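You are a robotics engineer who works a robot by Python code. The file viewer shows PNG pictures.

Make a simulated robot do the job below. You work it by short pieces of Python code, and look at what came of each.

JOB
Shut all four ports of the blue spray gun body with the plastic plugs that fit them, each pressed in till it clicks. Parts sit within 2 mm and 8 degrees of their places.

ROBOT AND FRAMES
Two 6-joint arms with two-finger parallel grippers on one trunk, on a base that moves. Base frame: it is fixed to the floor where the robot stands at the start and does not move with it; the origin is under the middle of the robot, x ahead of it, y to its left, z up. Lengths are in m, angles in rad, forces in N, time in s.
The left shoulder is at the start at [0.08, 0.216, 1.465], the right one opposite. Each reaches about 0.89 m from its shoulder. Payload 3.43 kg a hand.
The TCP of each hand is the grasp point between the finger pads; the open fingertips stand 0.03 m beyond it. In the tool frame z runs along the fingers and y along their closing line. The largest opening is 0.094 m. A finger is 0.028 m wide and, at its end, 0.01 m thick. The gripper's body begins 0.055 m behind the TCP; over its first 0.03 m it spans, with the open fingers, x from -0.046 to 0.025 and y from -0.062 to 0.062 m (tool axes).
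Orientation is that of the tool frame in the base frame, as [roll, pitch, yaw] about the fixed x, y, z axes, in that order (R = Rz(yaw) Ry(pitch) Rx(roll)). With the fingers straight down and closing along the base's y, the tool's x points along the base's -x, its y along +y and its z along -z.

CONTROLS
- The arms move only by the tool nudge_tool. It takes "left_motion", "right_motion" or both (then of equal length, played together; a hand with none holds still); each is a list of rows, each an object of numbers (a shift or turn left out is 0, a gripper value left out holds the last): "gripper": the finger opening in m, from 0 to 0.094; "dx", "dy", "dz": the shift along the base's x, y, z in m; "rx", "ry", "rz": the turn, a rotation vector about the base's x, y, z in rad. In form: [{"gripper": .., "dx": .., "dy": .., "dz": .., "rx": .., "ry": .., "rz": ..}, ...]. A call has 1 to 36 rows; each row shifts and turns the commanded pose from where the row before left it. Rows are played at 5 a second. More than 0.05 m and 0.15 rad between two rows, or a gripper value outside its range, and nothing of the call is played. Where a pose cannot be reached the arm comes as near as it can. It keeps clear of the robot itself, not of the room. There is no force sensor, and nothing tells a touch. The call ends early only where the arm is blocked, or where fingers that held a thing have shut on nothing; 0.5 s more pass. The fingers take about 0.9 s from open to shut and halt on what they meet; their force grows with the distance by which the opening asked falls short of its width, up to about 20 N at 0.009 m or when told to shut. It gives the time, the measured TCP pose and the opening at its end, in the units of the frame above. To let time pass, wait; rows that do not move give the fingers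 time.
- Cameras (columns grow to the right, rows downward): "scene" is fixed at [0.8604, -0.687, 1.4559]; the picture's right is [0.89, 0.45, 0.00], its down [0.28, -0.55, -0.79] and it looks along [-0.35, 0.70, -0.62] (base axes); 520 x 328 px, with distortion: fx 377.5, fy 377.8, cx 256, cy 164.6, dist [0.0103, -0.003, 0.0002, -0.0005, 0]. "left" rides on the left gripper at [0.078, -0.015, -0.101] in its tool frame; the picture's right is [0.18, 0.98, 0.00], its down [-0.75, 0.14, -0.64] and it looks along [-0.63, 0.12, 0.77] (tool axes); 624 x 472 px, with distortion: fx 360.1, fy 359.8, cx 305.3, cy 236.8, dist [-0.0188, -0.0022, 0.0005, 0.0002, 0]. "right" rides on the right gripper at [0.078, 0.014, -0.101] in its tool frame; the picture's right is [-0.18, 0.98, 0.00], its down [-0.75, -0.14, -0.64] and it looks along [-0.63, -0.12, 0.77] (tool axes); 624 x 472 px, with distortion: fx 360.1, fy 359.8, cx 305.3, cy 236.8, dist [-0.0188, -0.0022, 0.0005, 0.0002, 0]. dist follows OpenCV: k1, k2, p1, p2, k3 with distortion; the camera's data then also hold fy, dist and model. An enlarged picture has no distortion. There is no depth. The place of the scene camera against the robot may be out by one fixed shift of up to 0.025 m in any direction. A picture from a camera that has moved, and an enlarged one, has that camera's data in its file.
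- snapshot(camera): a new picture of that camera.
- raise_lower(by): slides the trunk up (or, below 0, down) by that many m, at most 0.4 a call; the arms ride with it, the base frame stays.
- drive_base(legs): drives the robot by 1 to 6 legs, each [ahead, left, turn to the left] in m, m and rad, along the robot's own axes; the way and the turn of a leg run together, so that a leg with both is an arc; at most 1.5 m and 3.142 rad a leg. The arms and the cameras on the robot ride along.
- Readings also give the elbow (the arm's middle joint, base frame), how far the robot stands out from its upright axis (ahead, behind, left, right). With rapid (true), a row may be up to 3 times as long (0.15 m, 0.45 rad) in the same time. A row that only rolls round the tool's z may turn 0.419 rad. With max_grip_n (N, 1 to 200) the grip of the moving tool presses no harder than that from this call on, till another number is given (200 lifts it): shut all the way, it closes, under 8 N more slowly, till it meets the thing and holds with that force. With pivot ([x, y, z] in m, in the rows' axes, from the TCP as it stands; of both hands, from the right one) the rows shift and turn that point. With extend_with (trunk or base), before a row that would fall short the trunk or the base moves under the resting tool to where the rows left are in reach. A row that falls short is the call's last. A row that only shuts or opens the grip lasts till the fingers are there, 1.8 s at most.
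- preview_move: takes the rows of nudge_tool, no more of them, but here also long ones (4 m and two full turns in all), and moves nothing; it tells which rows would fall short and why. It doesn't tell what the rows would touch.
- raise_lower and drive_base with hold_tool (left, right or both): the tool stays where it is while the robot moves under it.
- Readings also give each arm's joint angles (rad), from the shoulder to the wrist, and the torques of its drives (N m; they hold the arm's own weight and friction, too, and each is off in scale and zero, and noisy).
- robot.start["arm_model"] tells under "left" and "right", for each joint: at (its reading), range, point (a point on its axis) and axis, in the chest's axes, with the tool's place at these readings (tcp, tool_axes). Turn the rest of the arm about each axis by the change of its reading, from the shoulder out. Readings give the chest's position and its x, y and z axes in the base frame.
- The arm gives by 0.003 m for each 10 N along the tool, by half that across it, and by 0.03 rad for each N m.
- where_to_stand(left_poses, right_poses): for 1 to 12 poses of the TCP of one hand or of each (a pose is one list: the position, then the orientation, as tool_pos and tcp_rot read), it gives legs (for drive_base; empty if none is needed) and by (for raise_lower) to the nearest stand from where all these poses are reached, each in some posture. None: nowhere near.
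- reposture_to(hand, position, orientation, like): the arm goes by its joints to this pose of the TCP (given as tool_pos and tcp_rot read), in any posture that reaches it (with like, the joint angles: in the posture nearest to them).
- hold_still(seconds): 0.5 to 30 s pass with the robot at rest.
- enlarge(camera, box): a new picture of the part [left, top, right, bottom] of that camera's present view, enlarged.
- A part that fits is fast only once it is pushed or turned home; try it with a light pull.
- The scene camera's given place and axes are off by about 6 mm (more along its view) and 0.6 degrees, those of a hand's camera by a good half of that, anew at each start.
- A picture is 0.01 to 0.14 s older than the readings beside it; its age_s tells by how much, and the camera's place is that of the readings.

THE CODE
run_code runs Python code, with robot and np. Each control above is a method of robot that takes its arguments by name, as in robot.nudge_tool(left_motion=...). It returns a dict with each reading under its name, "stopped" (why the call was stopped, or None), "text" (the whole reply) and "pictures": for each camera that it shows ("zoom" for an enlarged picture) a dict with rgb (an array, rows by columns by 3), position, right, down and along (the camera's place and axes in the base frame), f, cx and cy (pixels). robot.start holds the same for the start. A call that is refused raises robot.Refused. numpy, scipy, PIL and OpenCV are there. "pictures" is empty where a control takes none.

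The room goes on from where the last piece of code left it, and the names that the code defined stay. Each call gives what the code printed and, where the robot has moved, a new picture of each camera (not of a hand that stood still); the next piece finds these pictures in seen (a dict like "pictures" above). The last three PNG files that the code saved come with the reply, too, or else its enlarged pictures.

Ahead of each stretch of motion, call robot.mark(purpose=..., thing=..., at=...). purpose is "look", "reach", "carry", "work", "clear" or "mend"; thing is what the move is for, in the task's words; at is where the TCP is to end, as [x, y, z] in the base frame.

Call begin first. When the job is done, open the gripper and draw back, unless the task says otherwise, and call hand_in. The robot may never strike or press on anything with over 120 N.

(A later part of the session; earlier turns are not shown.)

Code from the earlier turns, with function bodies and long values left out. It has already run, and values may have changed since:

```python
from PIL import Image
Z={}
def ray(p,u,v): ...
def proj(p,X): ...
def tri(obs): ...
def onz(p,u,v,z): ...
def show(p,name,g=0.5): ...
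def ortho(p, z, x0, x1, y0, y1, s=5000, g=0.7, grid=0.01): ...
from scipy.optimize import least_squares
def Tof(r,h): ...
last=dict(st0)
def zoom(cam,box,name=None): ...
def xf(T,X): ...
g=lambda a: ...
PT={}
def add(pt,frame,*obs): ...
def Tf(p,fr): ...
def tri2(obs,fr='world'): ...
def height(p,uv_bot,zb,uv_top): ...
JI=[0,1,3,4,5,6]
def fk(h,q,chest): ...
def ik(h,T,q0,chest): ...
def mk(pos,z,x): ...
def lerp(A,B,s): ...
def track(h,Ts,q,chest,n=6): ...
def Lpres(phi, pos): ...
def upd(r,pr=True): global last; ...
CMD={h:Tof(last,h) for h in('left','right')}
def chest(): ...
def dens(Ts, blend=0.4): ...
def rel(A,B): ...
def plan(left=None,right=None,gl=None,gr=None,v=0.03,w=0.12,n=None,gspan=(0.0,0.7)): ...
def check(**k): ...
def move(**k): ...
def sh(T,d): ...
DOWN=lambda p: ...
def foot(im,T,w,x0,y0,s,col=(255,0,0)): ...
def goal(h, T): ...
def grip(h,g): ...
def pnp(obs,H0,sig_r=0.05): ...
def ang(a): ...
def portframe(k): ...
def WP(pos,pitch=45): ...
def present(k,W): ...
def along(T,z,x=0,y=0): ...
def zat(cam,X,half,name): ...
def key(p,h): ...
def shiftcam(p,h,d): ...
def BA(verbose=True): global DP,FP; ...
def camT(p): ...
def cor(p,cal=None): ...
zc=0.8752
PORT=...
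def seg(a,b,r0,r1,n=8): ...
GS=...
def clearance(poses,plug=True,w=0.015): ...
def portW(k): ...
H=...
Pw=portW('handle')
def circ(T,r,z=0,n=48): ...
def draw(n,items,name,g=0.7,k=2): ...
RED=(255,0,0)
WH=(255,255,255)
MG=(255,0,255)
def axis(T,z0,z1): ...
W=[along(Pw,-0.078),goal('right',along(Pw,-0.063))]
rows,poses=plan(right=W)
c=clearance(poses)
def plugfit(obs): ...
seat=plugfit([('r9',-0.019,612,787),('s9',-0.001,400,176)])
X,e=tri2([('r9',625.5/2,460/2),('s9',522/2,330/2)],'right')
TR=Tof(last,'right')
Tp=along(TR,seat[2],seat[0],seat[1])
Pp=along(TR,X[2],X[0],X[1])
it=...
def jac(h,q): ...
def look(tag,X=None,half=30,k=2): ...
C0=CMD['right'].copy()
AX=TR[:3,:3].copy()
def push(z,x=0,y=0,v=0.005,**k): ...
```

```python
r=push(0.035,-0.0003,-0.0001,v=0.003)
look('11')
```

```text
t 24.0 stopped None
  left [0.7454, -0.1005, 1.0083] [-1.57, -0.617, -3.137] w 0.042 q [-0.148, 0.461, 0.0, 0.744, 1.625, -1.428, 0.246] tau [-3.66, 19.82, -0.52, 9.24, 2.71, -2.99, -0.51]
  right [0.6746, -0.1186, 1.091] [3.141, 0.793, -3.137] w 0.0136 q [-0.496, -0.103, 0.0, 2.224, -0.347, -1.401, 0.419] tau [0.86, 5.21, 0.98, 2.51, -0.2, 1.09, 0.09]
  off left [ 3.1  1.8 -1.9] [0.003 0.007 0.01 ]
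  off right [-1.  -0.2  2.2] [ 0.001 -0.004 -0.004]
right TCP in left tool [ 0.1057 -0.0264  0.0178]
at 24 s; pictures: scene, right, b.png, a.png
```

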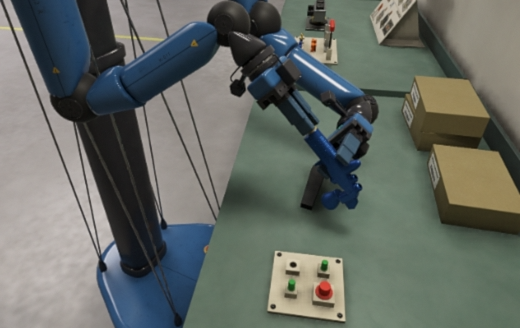

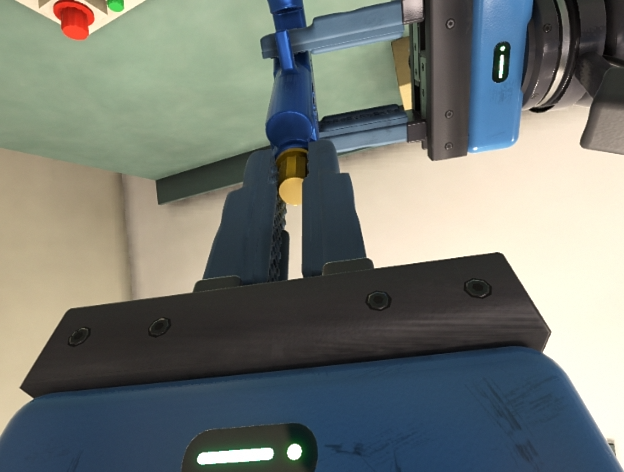

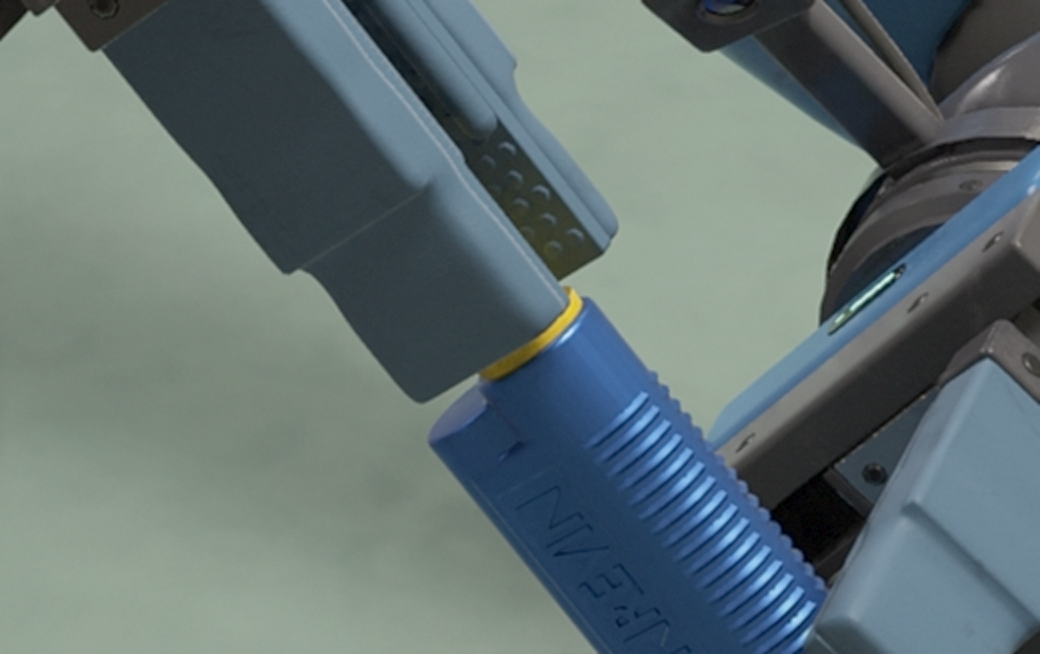

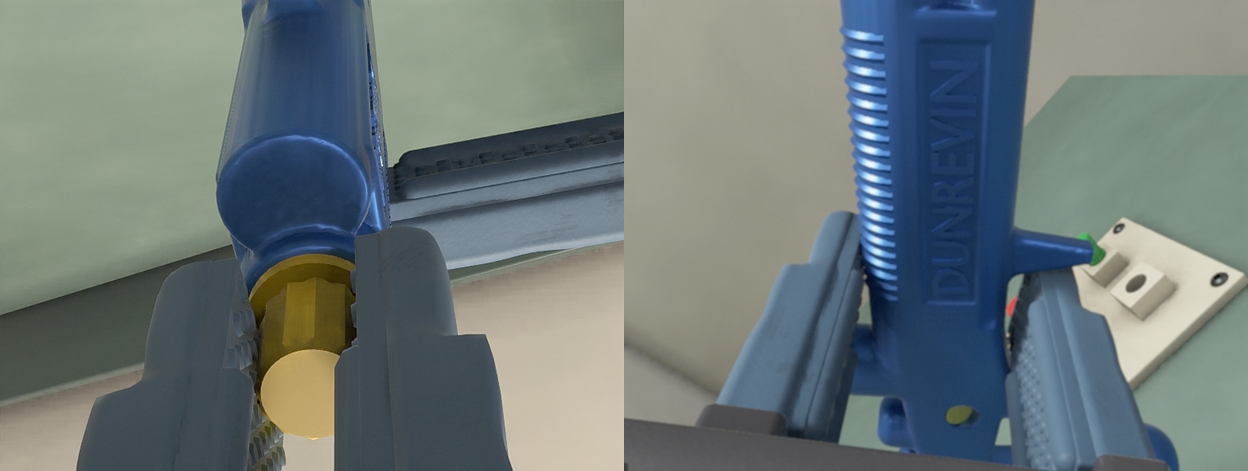

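```python
robot.mark(purpose='work',thing='light pull on the yellow plug',at=[float(x) for x in along(TR,0.027)[:3,3]])
r=push(0.0262,-0.0003,-0.0001,v=0.004)
look('12')
```

```text
t 25.2 stopped None
  left [0.743, -0.1001, 1.0099] [-1.564, -0.613, 3.133] w 0.042 q [-0.15, 0.452, 0.0, 0.759, 1.628, -1.436, 0.25] tau [0.14, 19.59, -0.67, 7.23, 1.67, -0.26, -0.36]
  right [0.6708, -0.1165, 1.0929] [-3.138, 0.79, -3.136] w 0.0136 q [-0.503, -0.106, 0.0, 2.236, -0.354, -1.415, 0.421] tau [-1.74, 5.67, 0.83, 6.38, -0.19, 0.93, 0.05]
  off left [ 0.7  2.2 -0.3] [-0.002  0.003  0.   ]
  off right [ 1.5  1.9 -2.2] [-0.002 -0.001 -0.006]
right TCP in left tool [ 0.1067 -0.0263  0.0172]
at 25 s; pictures: scene, right, left, b.png, a.png
```

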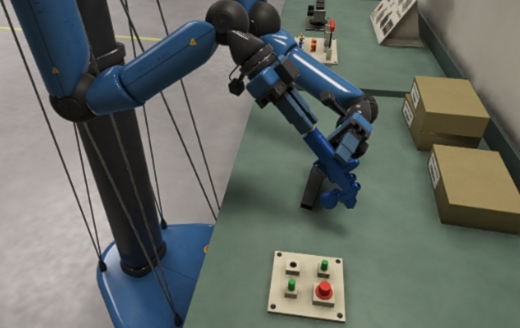

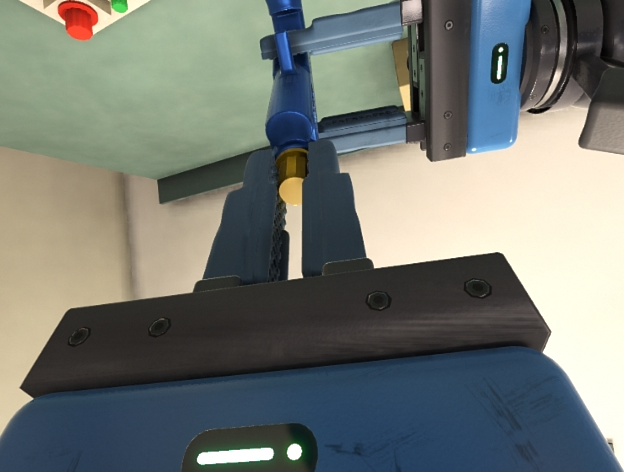

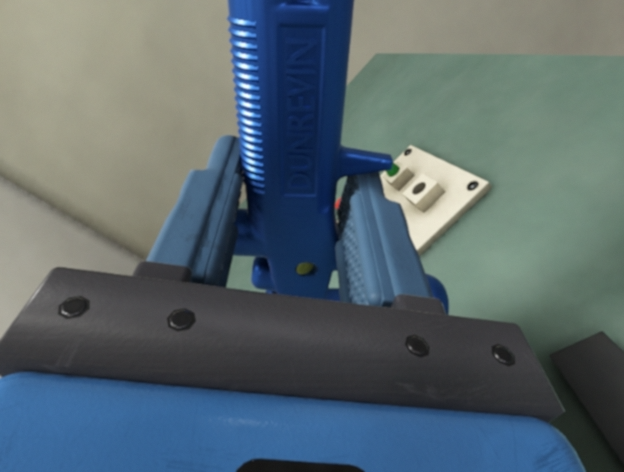

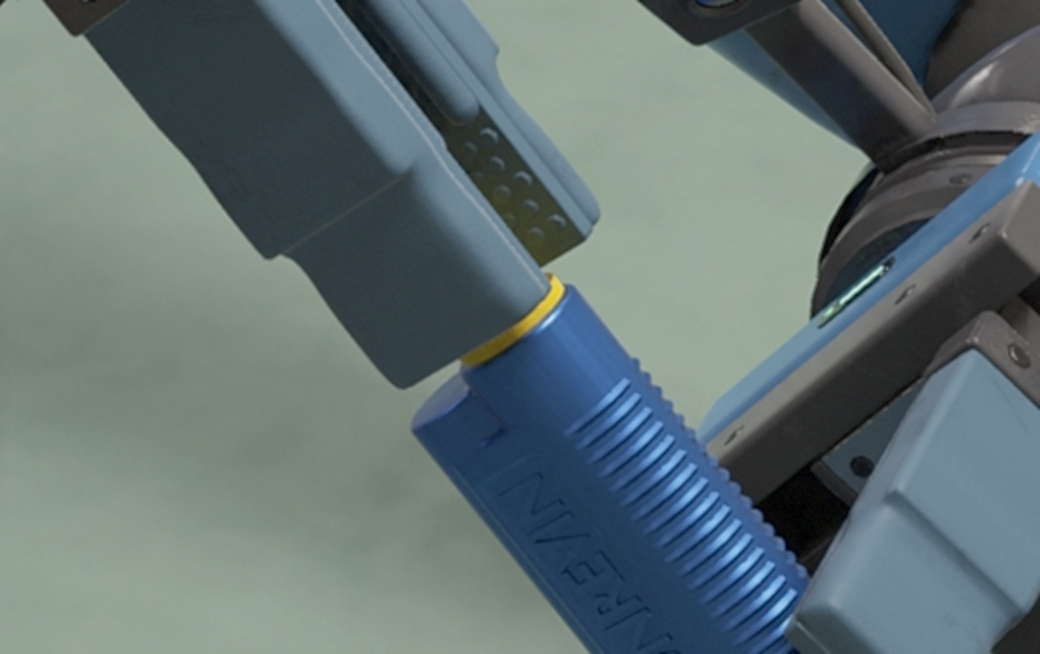

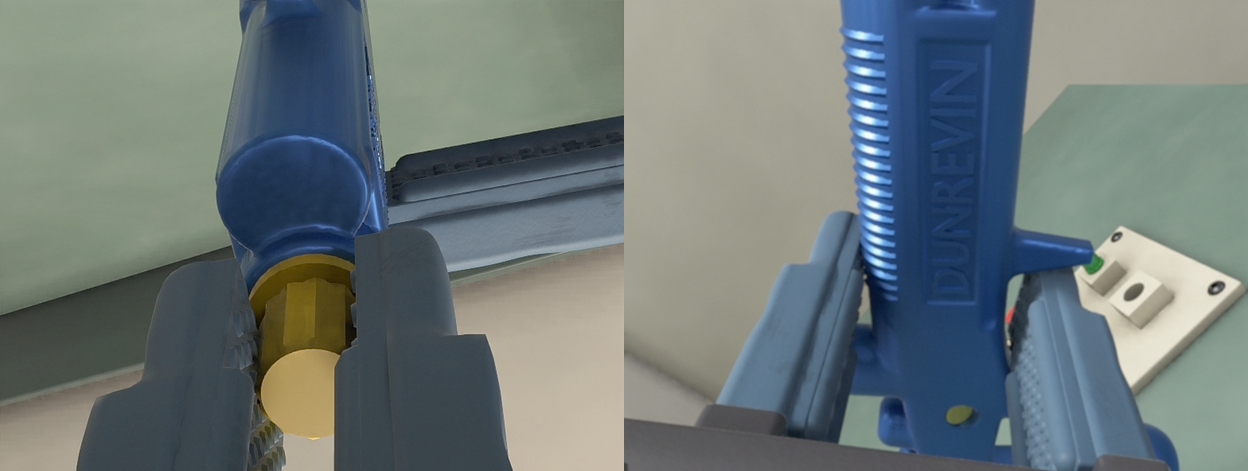

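```python
robot.mark(purpose='clear',thing='yellow plastic plug',at=[float(x) for x in along(CMD['right'],-0.035)[:3,3]])
r=grip('right',0.028)
def timed(n):
    wts=np.ones(n)
    if n>=3: wts[0]=wts[-1]=0.5
    if n>=7: wts[0]=wts[-1]=0.35;wts[1]=wts[-2]=0.75
    return np.cumsum(wts)/wts.sum()
def plan(left=None,right=None,gl=None,gr=None,v=0.03,w=0.12,n=None,gspan=(0.0,0.7),ldelay=0):
    P={}
    for h,W in(('left',left),('right',right)):
        if W is None: continue
        D=dens([CMD[h]]+list(W));c=[0]
        for a,b in zip(D,D[1:]):
            dp,dr=rel(a,b);c.append(c[-1]+max(np.linalg.norm(dp)/v,np.linalg.norm(dr)/w)+1e-9)
        P[h]=(D,np.array(c))
    L=max(c[-1]+(ldelay if h=='left' else 0) for h,(D,c) in P.items())
    if n is None: n=int(np.ceil(L+1)) if L>1.5 else int(max(1,np.ceil(L)))
    rows={};poses={}
    for h,(D,c) in P.items():
        dl=ldelay if h=='left' else 0;S=np.r_[np.zeros(dl),timed(n-dl)]
        g=gl if h=='left' else gr;prev=CMD[h];R=[];poses[h]=[]
        for i,s in enumerate(S):
            f=np.interp(s*c[-1],c,np.arange(len(D)));k=min(int(f),len(D)-2);T=lerp(D[k],D[k+1],f-k)
            dp,dr=rel(prev,T);row=dict(zip(['dx','dy','dz','rx','ry','rz'],[float(x) for x in np.r_[dp,dr]]))
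            if g is not None and i>=int(gspan[0]*n): row['gripper']=float(g)
            R.append(row);prev=T;poses[h].append(T)
        rows[h+'_motion']=R
    return rows,poses
GS=np.vstack([GS,seg([.706,-.112],[.7067,-.122],.007,.007,4)])
Wl=WP([0.70,-0.12,1.045]);Ll=present('low',Wl)
gp=DOWN(PT['greenSW']+[0.004,0,0.045])
K=dict(left=[goal('left',Ll)],right=[along(CMD['right'],-0.045),sh(along(CMD['right'],-0.045),[0.005,-0.06,-0.005]),sh(gp,[-0.005,0.01,0.03]),gp],ldelay=3)
rows,poses=plan(**K);print(clearance(poses,False,0.028));print(Ll[:3,3]);print([T[:3,3].round(3) for T in poses['right']])
look('13')
```

```text
t 26.3 stopped None
  left [0.7437, -0.1008, 1.0093] [-1.564, -0.612, 3.134] w 0.042 q [-0.148, 0.456, 0.0, 0.754, 1.627, -1.435, 0.244] tau [-1.02, 19.21, -0.67, 8.08, 1.8, -0.81, -0.28]
  right [0.6695, -0.1175, 1.0928] [-3.137, 0.791, -3.135] w 0.0279 q [-0.506, -0.106, 0.0, 2.239, -0.354, -1.417, 0.422] tau [0.02, 5.67, 0.51, 5.22, -0.16, 1.08, 0.02]
[  6.  15.  28.  28.  30.  40.  51.  61.  72.  80.  82.  86.  89.  95.
 106. 112. 116.]
[ 0.6806 -0.1028  1.0014]
[array([ 0.664, -0.118,  1.101]), array([ 0.651, -0.119,  1.113]), array([ 0.639, -0.131,  1.125]), array([ 0.64 , -0.154,  1.124]), array([ 0.646, -0.174,  1.116]), array([ 0.655, -0.19 ,  1.102]), array([ 0.665, -0.205,  1.088]), array([ 0.676, -0.218,  1.072]), array([ 0.686, -0.231,  1.057]), array([ 0.697, -0.244,  1.041]), array([ 0.708, -0.257,  1.025]), array([ 0.718, -0.27 ,  1.009]), array([ 0.729, -0.282,  0.993]), array([ 0.739, -0.295,  0.976]), array([ 0.748, -0.307,  0.959]), array([ 0.751, -0.313,  0.943]), array([ 0.753, -0.315,  0.936])]
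right TCP in left tool [ 0.1086 -0.0257  0.0174]
at 26 s; pictures: scene, right, b.png, a.png
```

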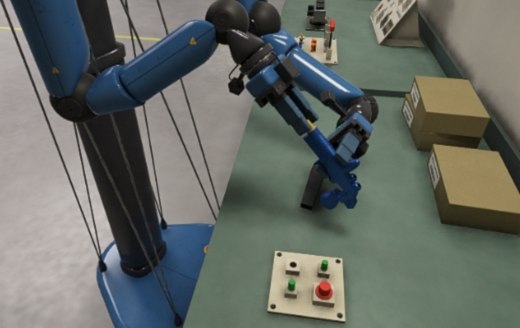

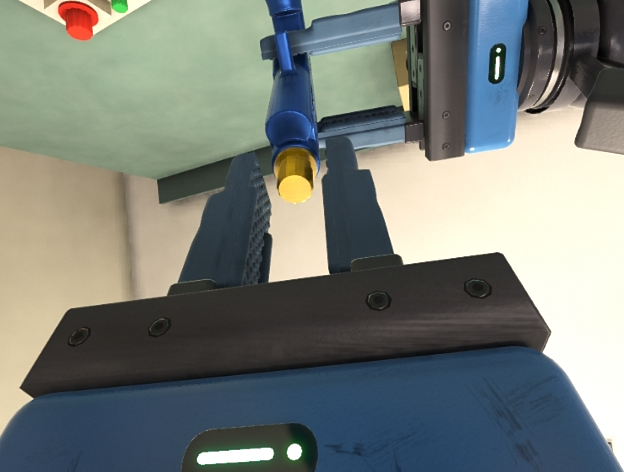

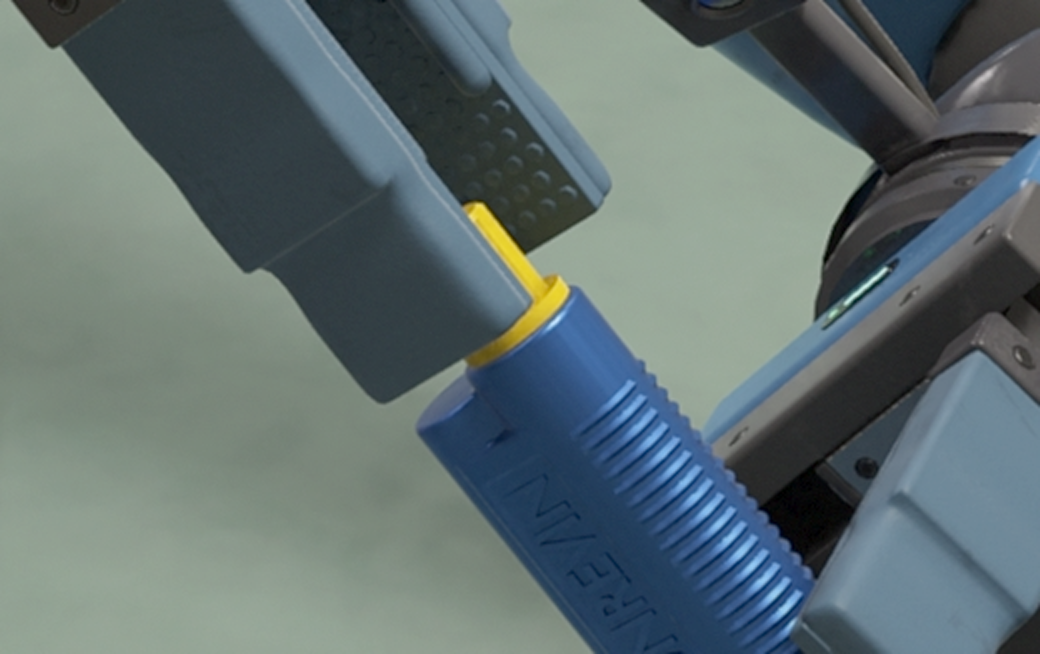

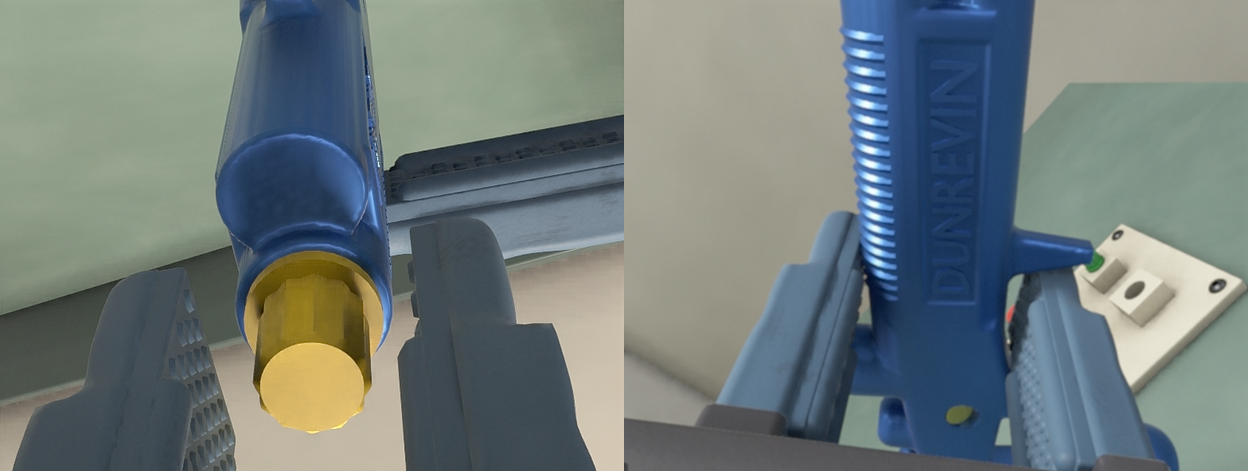

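```python
OFFP=np.array([0.0003,0.0014,-0.0006])
tg=np.array([PT['greenSW'][0]+0.0035,PT['greenSW'][1]-0.0005,0.9055]);gp=DOWN(tg-OFFP)
K=dict(left=[goal('left',Ll)],right=[along(CMD['right'],-0.045),sh(along(CMD['right'],-0.045),[0.005,-0.06,-0.005]),sh(gp,[0,0,0.06]),gp],ldelay=3)
rows,poses=plan(**K);c=clearance(poses,False,0.028);assert c[1:].min()>8
robot.mark(purpose='reach',thing='first green plastic plug',at=[float(x) for x in tg])
r=move(**K)
zoom('right',[220,70,370,215],'r14')
print('plug top in tool',xf(np.linalg.inv(Tof(last,'right')),PT['greenSW']))
draw('r14',[(PT['greenSW'],RED),(axis(Tof(last,'right'),0,0.04),MG)],'a.png')
zat('scene',portW('low')[:3,3],55,'s14');draw('s14',[(circ(portW(k),0.004),RED) for k in('low','up')]+[(axis(portW(k),-0.02,0.02),WH) for k in('low','up')],'b.png')
```

```text
t 30.2 stopped None
  left [0.6799, -0.1032, 1.001] [-1.594, 0.919, 3.124] w 0.042 q [-0.178, 0.216, 0.0, 1.105, 1.6, -1.393, -1.169] tau [-0.77, 15.93, -0.17, 7.84, 2.0, -0.66, -0.36]
  right [0.7527, -0.3166, 0.9038] [3.14, 0.001, -3.14] w 0.0279 q [0.126, 0.368, 0.0, 1.225, 0.002, -1.592, -0.129] tau [-1.31, 12.39, 0.42, 5.28, -0.04, -0.04, 0.13]
  off left [ 0.7  1.1 -1.2] [0.001 0.006 0.001]
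  off right [ 1.   0.5 -2.3] [ 0.002 -0.001  0.002]
plug top in tool [0.0042 0.0014 0.0133]
at 30 s; pictures: scene, right, left, a.png, b.png
```

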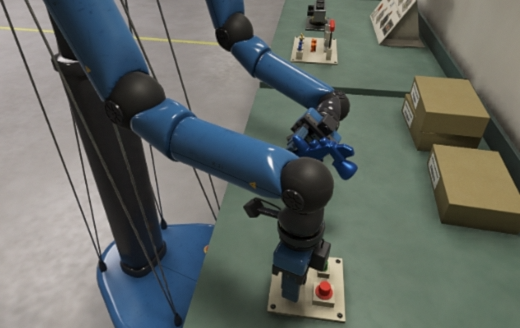

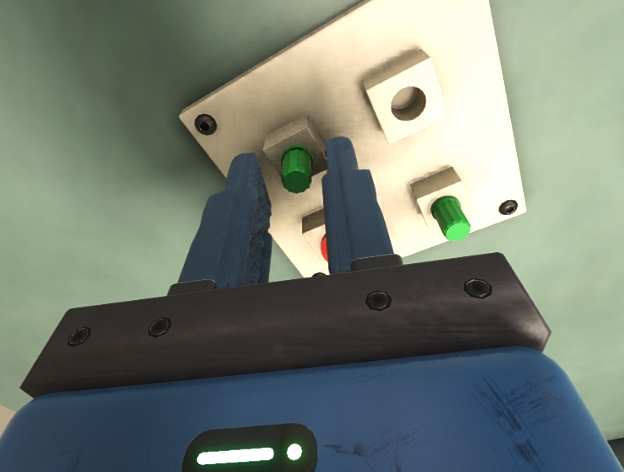

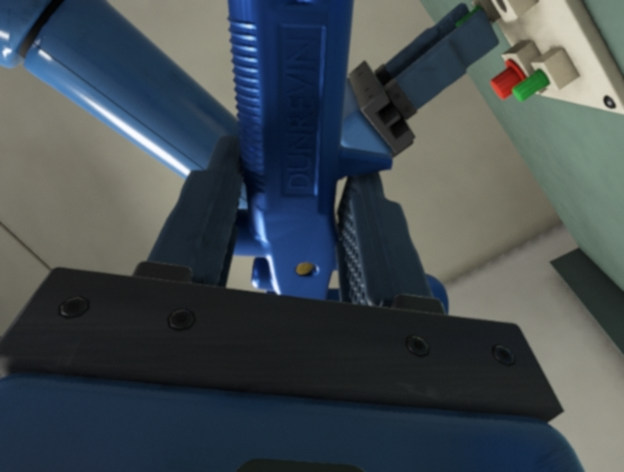

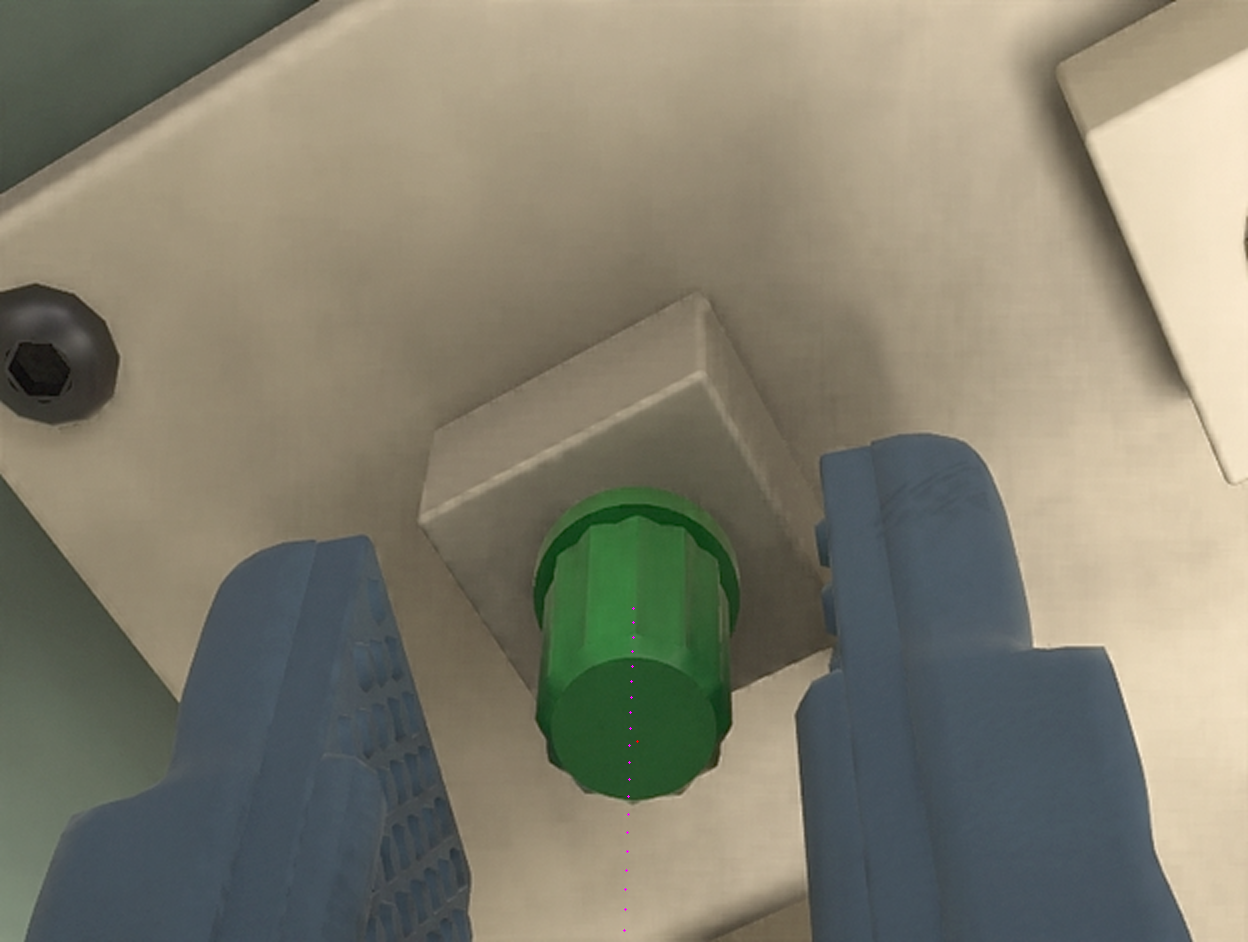

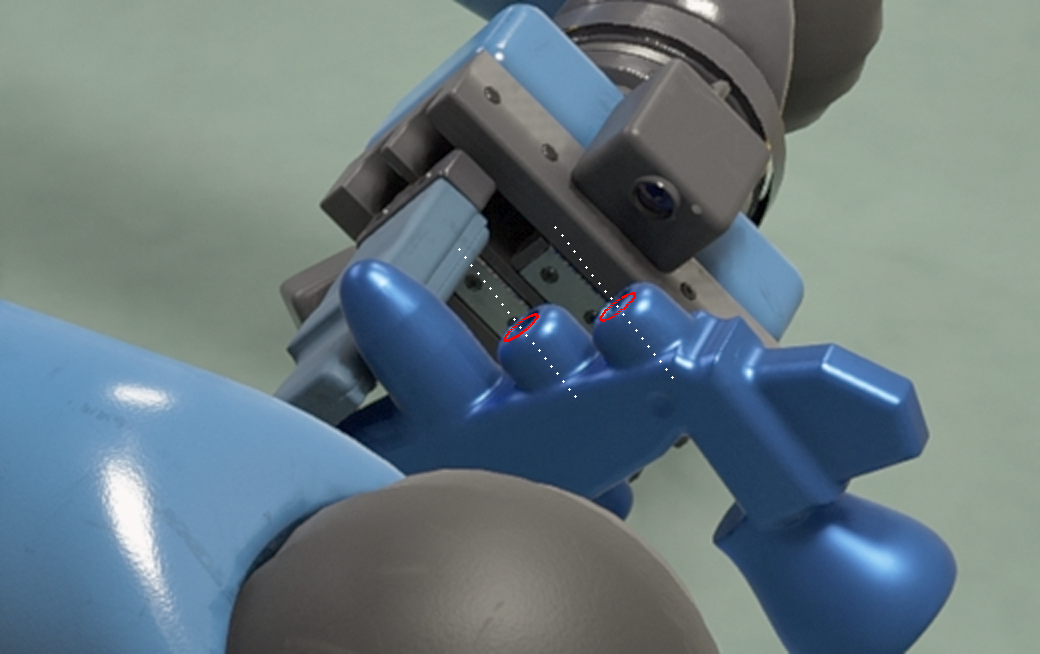

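```python
def nudge_grip(d,g):
    CMD['right']=sh(CMD['right'],d)
    return upd(robot.nudge_tool(right_motion=[{'dx':d[0],'dy':d[1],'dz':d[2],'gripper':g},{'gripper':g},{'gripper':g}]))
r=nudge_grip([0.0,0.0007,0.001],0.0)
zoom('right',[220,70,370,215],'r15');zat('scene',portW('low')[:3,3],42,'s15')
def orthoG(n,x0,x1,y0,y1,s=12000,z=None,g=0.6):
    p=cor(Z[n]);M=np.linalg.inv(p['T']['left']@H);q=dict(p);q['position']=xf(M,p['position'])
    for a in('right','down','along'): q[a]=M[:3,:3]@p[a]
    return ortho(q,zc if z is None else z,x0,x1,y0,y1,s=s,g=g)
box=(0.685,0.745,-0.03,0.05)
Image.fromarray(np.vstack([orthoG('s15',*box,s=10000),ortho(cor(Z['l2a']),zc,*box,s=10000)])).save('a.png')
Image.fromarray(np.vstack([orthoG('s8g',*box,s=10000),ortho(cor(Z['lA']),zc,*box,s=10000)])).save('b.png')
draw('r15',[],'c.png',k=1)
```

```text
t 30.9 stopped None
  left [0.6803, -0.1031, 1.001] [-1.594, 0.919, 3.124] w 0.042 q [-0.178, 0.218, 0.0, 1.103, 1.6, -1.393, -1.169] tau [-0.73, 15.16, -0.64, 8.3, 1.89, -0.56, -0.35]
  right [0.7532, -0.3175, 0.9067] [3.14, -0.001, -3.14] w 0.0105 q [0.124, 0.367, 0.0, 1.229, 0.002, -1.595, -0.127] tau [-0.6, 12.84, 0.31, 5.46, -0.1, 0.12, 0.16]
at 31 s; pictures: scene, right, a.png, b.png, c.png
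```

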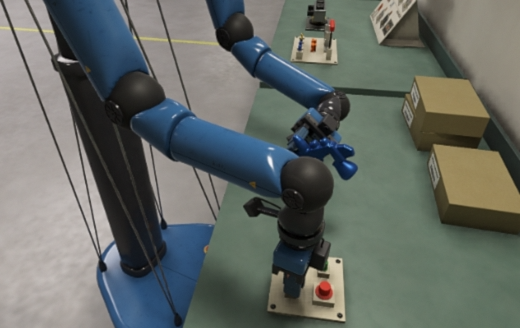

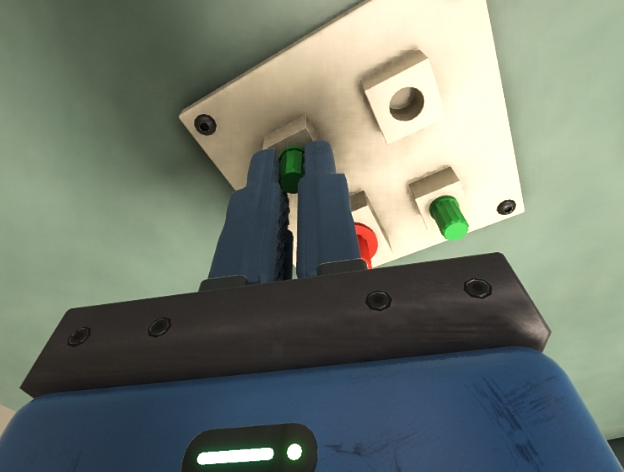

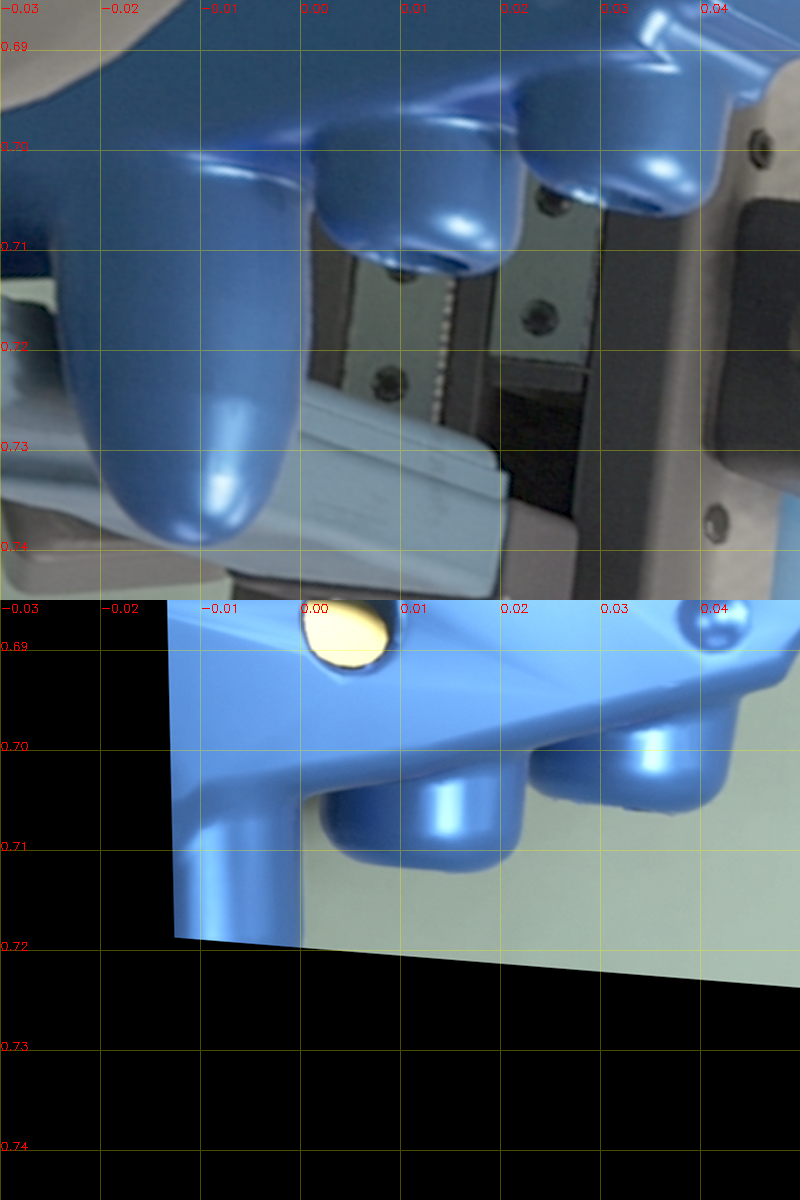

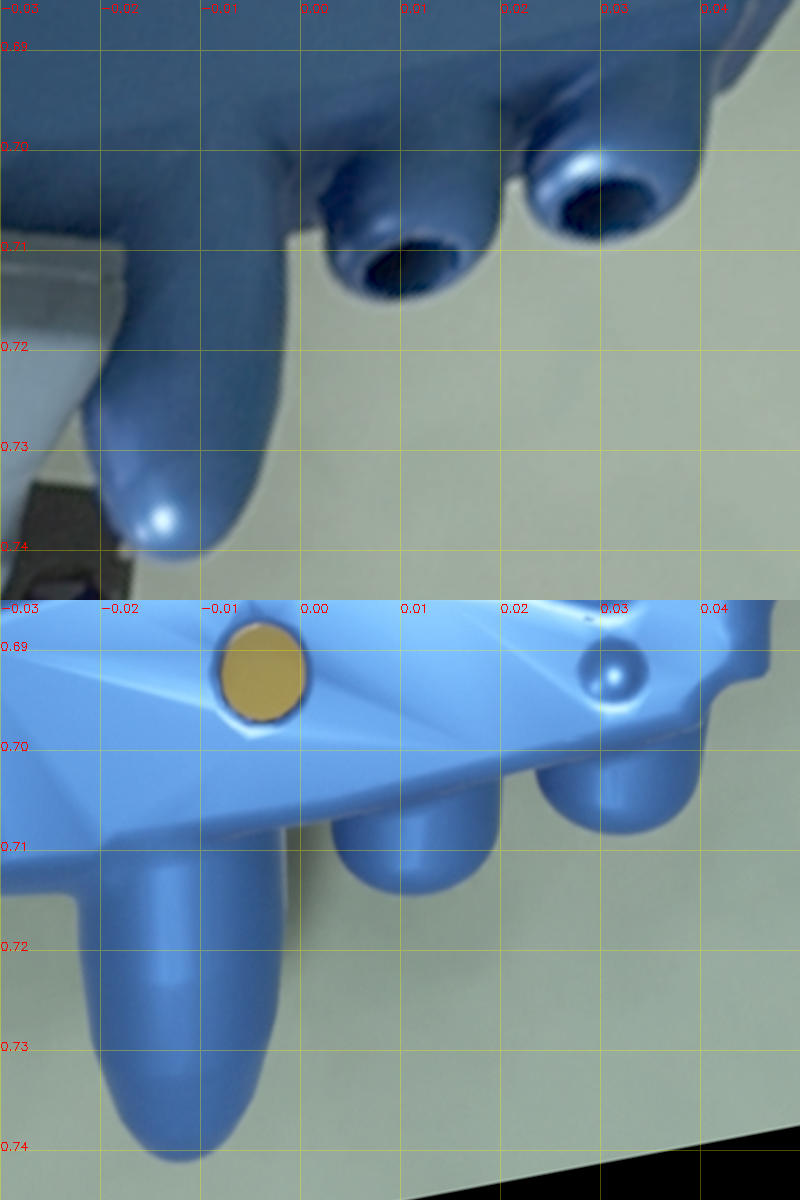

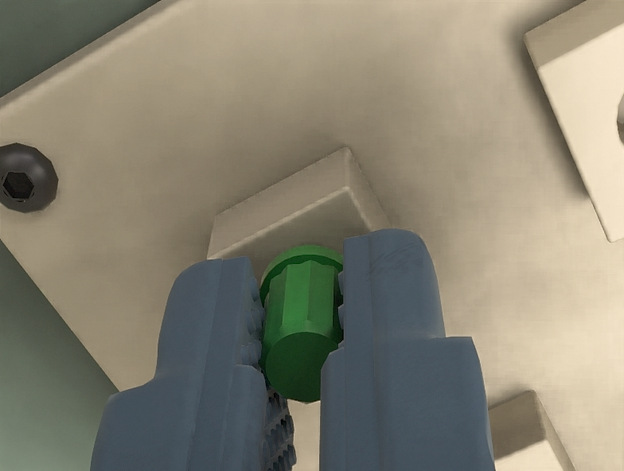

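```python
PORT['low']=(np.array([0.7115,0.0115,zc]),ang(-0.3));PORT['up']=(np.array([0.7055,0.0316,zc]),ang(-0.3))
Pw=portW('low');print(Pw);assert np.linalg.norm(Pw[:3,3]-Wl[:3,3])<0.005
OFFW=np.array([0.0003,0.0005,-0.0009])
so=sh(along(Pw,-0.062,x=-0.0038,y=0.0008),-OFFW)
K=dict(right=[sh(CMD['right'],[0,0,0.045]),along(Pw,-0.09,y=-0.055),along(so,-0.02),so],v=0.028)
rows,poses=plan(**K);c=clearance(poses,True,0.0105);print(c);print([T[:3,3].round(3) for T in poses['right']]);assert c.min()>5
robot.mark(purpose='carry',thing='first green plug to the rear port beside the horn',at=[float(x) for x in along(so,0.027)[:3,3]])
r=move(**K)
zoom('right',[240,90,350,200],'r16');zat('scene',Pw[:3,3],42,'s16')
it=[(circ(Pw,0.004),RED),(axis(Pw,-0.04,0.02),WH)]
draw('r16',it,'a.png');draw('s16',it,'b.png',k=3)
print(np.linalg.inv(Tof(last,'right'))@Pw)
```

```text
[[-0.6876  0.0002  0.7261  0.6996]
 [ 0.0026  1.      0.0022 -0.1204]
 [-0.7261  0.0034 -0.6876  1.0455]
 [ 0.      0.      0.      1.    ]]
[120. 116. 102.  88.  76.  68.  63.  67.  58.  46.  36.  21.  16.  11.]
[array([ 0.752, -0.316,  0.917]), array([ 0.751, -0.316,  0.938]), array([ 0.741, -0.303,  0.961]), array([ 0.728, -0.288,  0.982]), array([ 0.715, -0.272,  1.001]), array([ 0.701, -0.256,  1.019]), array([ 0.687, -0.239,  1.037]), array([ 0.673, -0.222,  1.056]), array([ 0.66 , -0.205,  1.073]), array([ 0.648, -0.186,  1.09 ]), array([ 0.638, -0.163,  1.105]), array([ 0.64 , -0.135,  1.106]), array([ 0.65 , -0.12 ,  1.099]), array([ 0.657, -0.12 ,  1.092])]
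t 34.2 stopped None
  left [0.68, -0.1034, 1.0011] [-1.594, 0.919, 3.124] w 0.042 q [-0.178, 0.218, 0.0, 1.103, 1.6, -1.393, -1.169] tau [-1.21, 15.53, -0.43, 7.97, 1.86, -0.6, -0.38]
  right [0.6568, -0.1184, 1.0917] [3.132, 0.812, 3.129] w 0.0105 q [-0.529, -0.155, 0.0, 2.265, -0.382, -1.386, 0.464] tau [-0.65, 4.46, 0.33, 5.45, -0.26, 1.22, 0.1]
  off left [ 0.8  0.9 -1.1] [0.001 0.006 0.001]
  off right [-0.1  1.9 -0.1] [ 0.003  0.001 -0.005]
[[ 1.      0.006  -0.0006  0.0041]
 [-0.006   1.      0.0018 -0.0021]
 [ 0.0006 -0.0018  1.      0.0628]
 [ 0.      0.      0.      1.    ]]
at 34 s; pictures: scene, right, a.png, b.png
```

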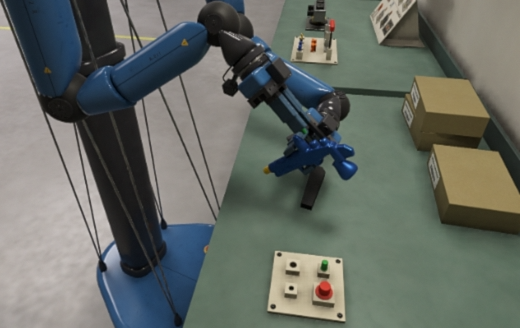

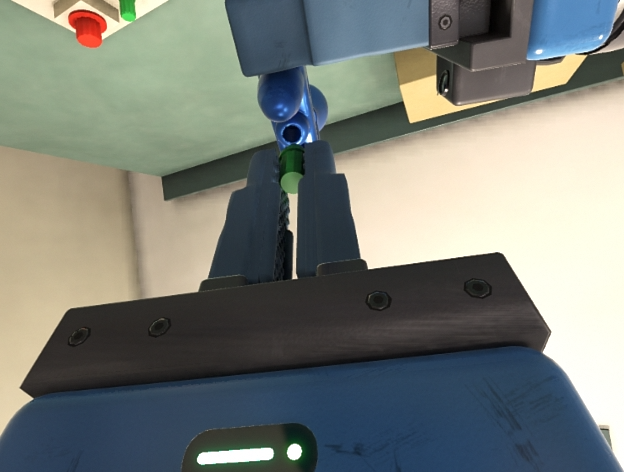

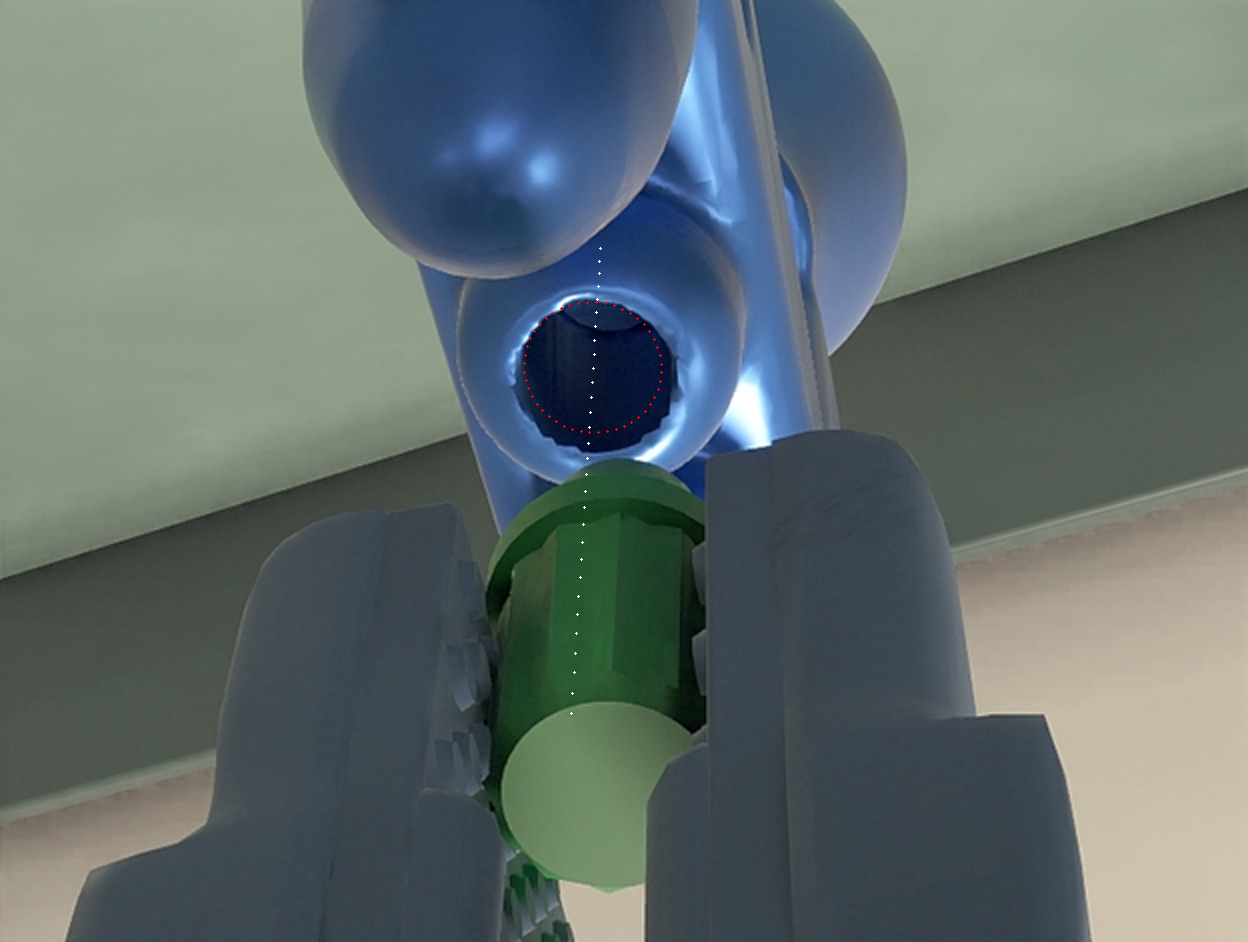

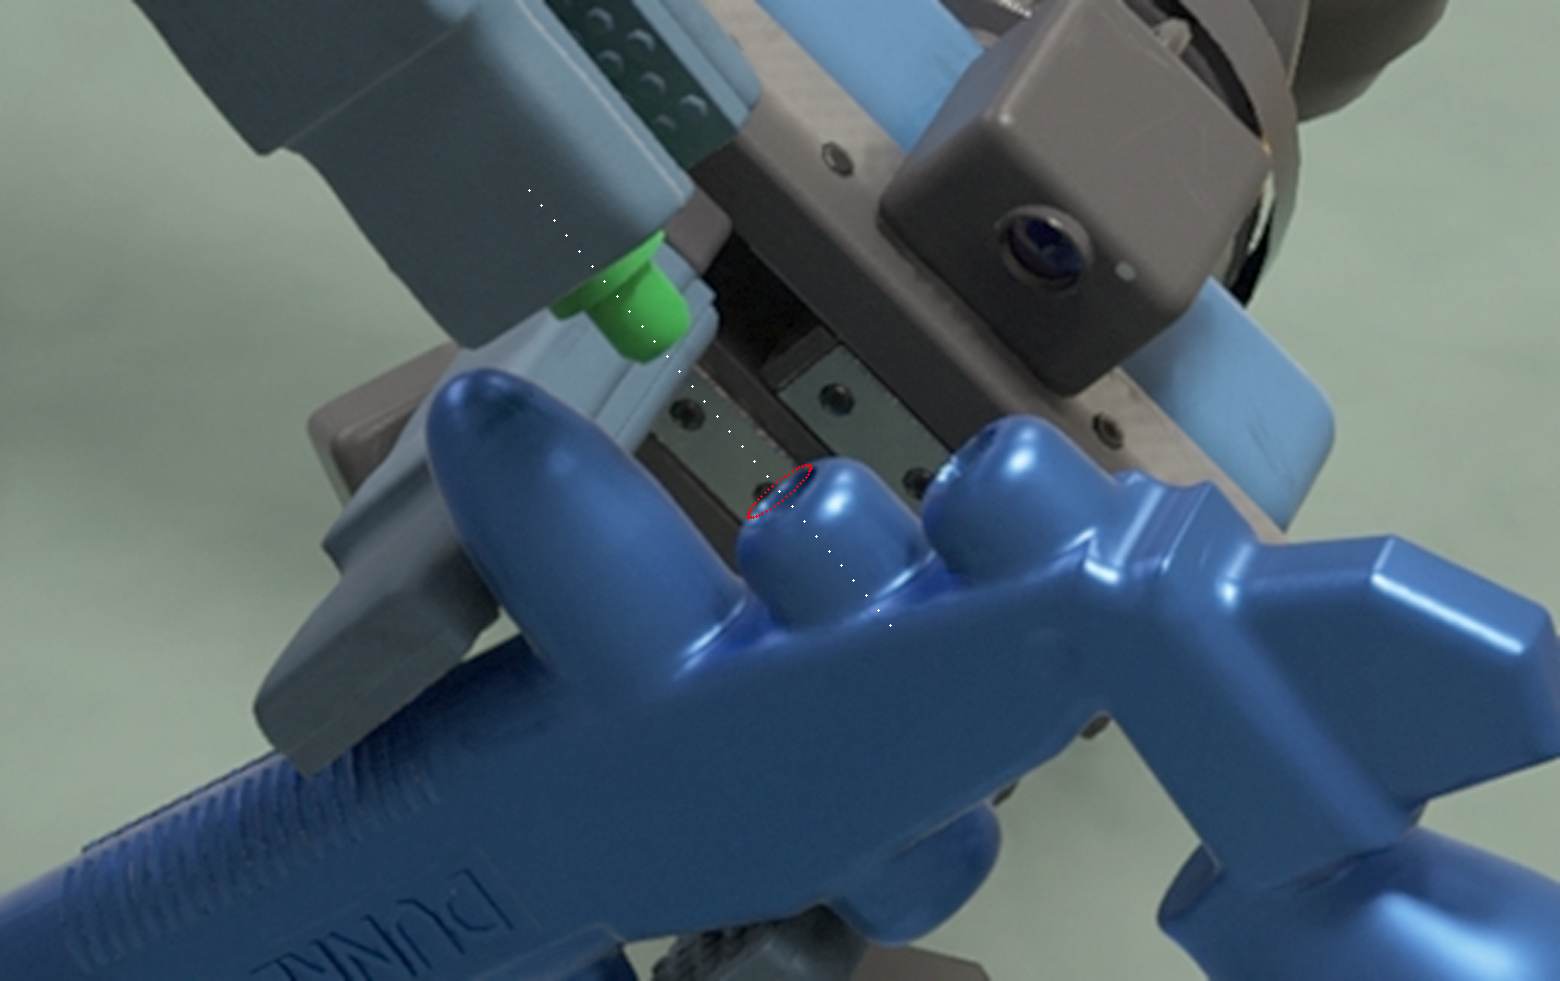

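```python
seat=plugfit([('r16',-0.019,607,794),('s16',-0.001,607/1.5,271/1.5),('r16',0.008,625,527),('s16',0.009,665/1.5,343/1.5)])
X,e=tri2([('r16',596/2,374/2),('s16',785/3,493/3)],'right');print('port in tool',X,e,'delta',X-seat)
TR=Tof(last,'right');Tp=along(TR,seat[2],seat[0],seat[1]);Pp=along(TR,X[2],X[0],X[1])
it=[(circ(Pp,0.0047),RED),(circ(Pp,0.0084,0.004),RED),(axis(Tp,-0.02,0.05),WH),(circ(Tp,0.0068),MG),(circ(Tp,0.0068,-0.002),MG),(circ(Tp,0.0047,-0.019),MG),(circ(Tp,0.004,0.008),MG)]
draw('r16',it,'a.png');draw('s16',it,'b.png',k=3)
```

```text
plug seat in tool [ 0.0038 -0.0004  0.035 ] res mm [-0.13 -0.37  0.02 -0.59 -0.55 -0.28  0.48 -0.24]
port in tool [ 0.0036 -0.0021  0.0633] [0.0001 0.0001] delta [-0.0003 -0.0017  0.0283]
at 34 s; pictures: a.png, b.png
```

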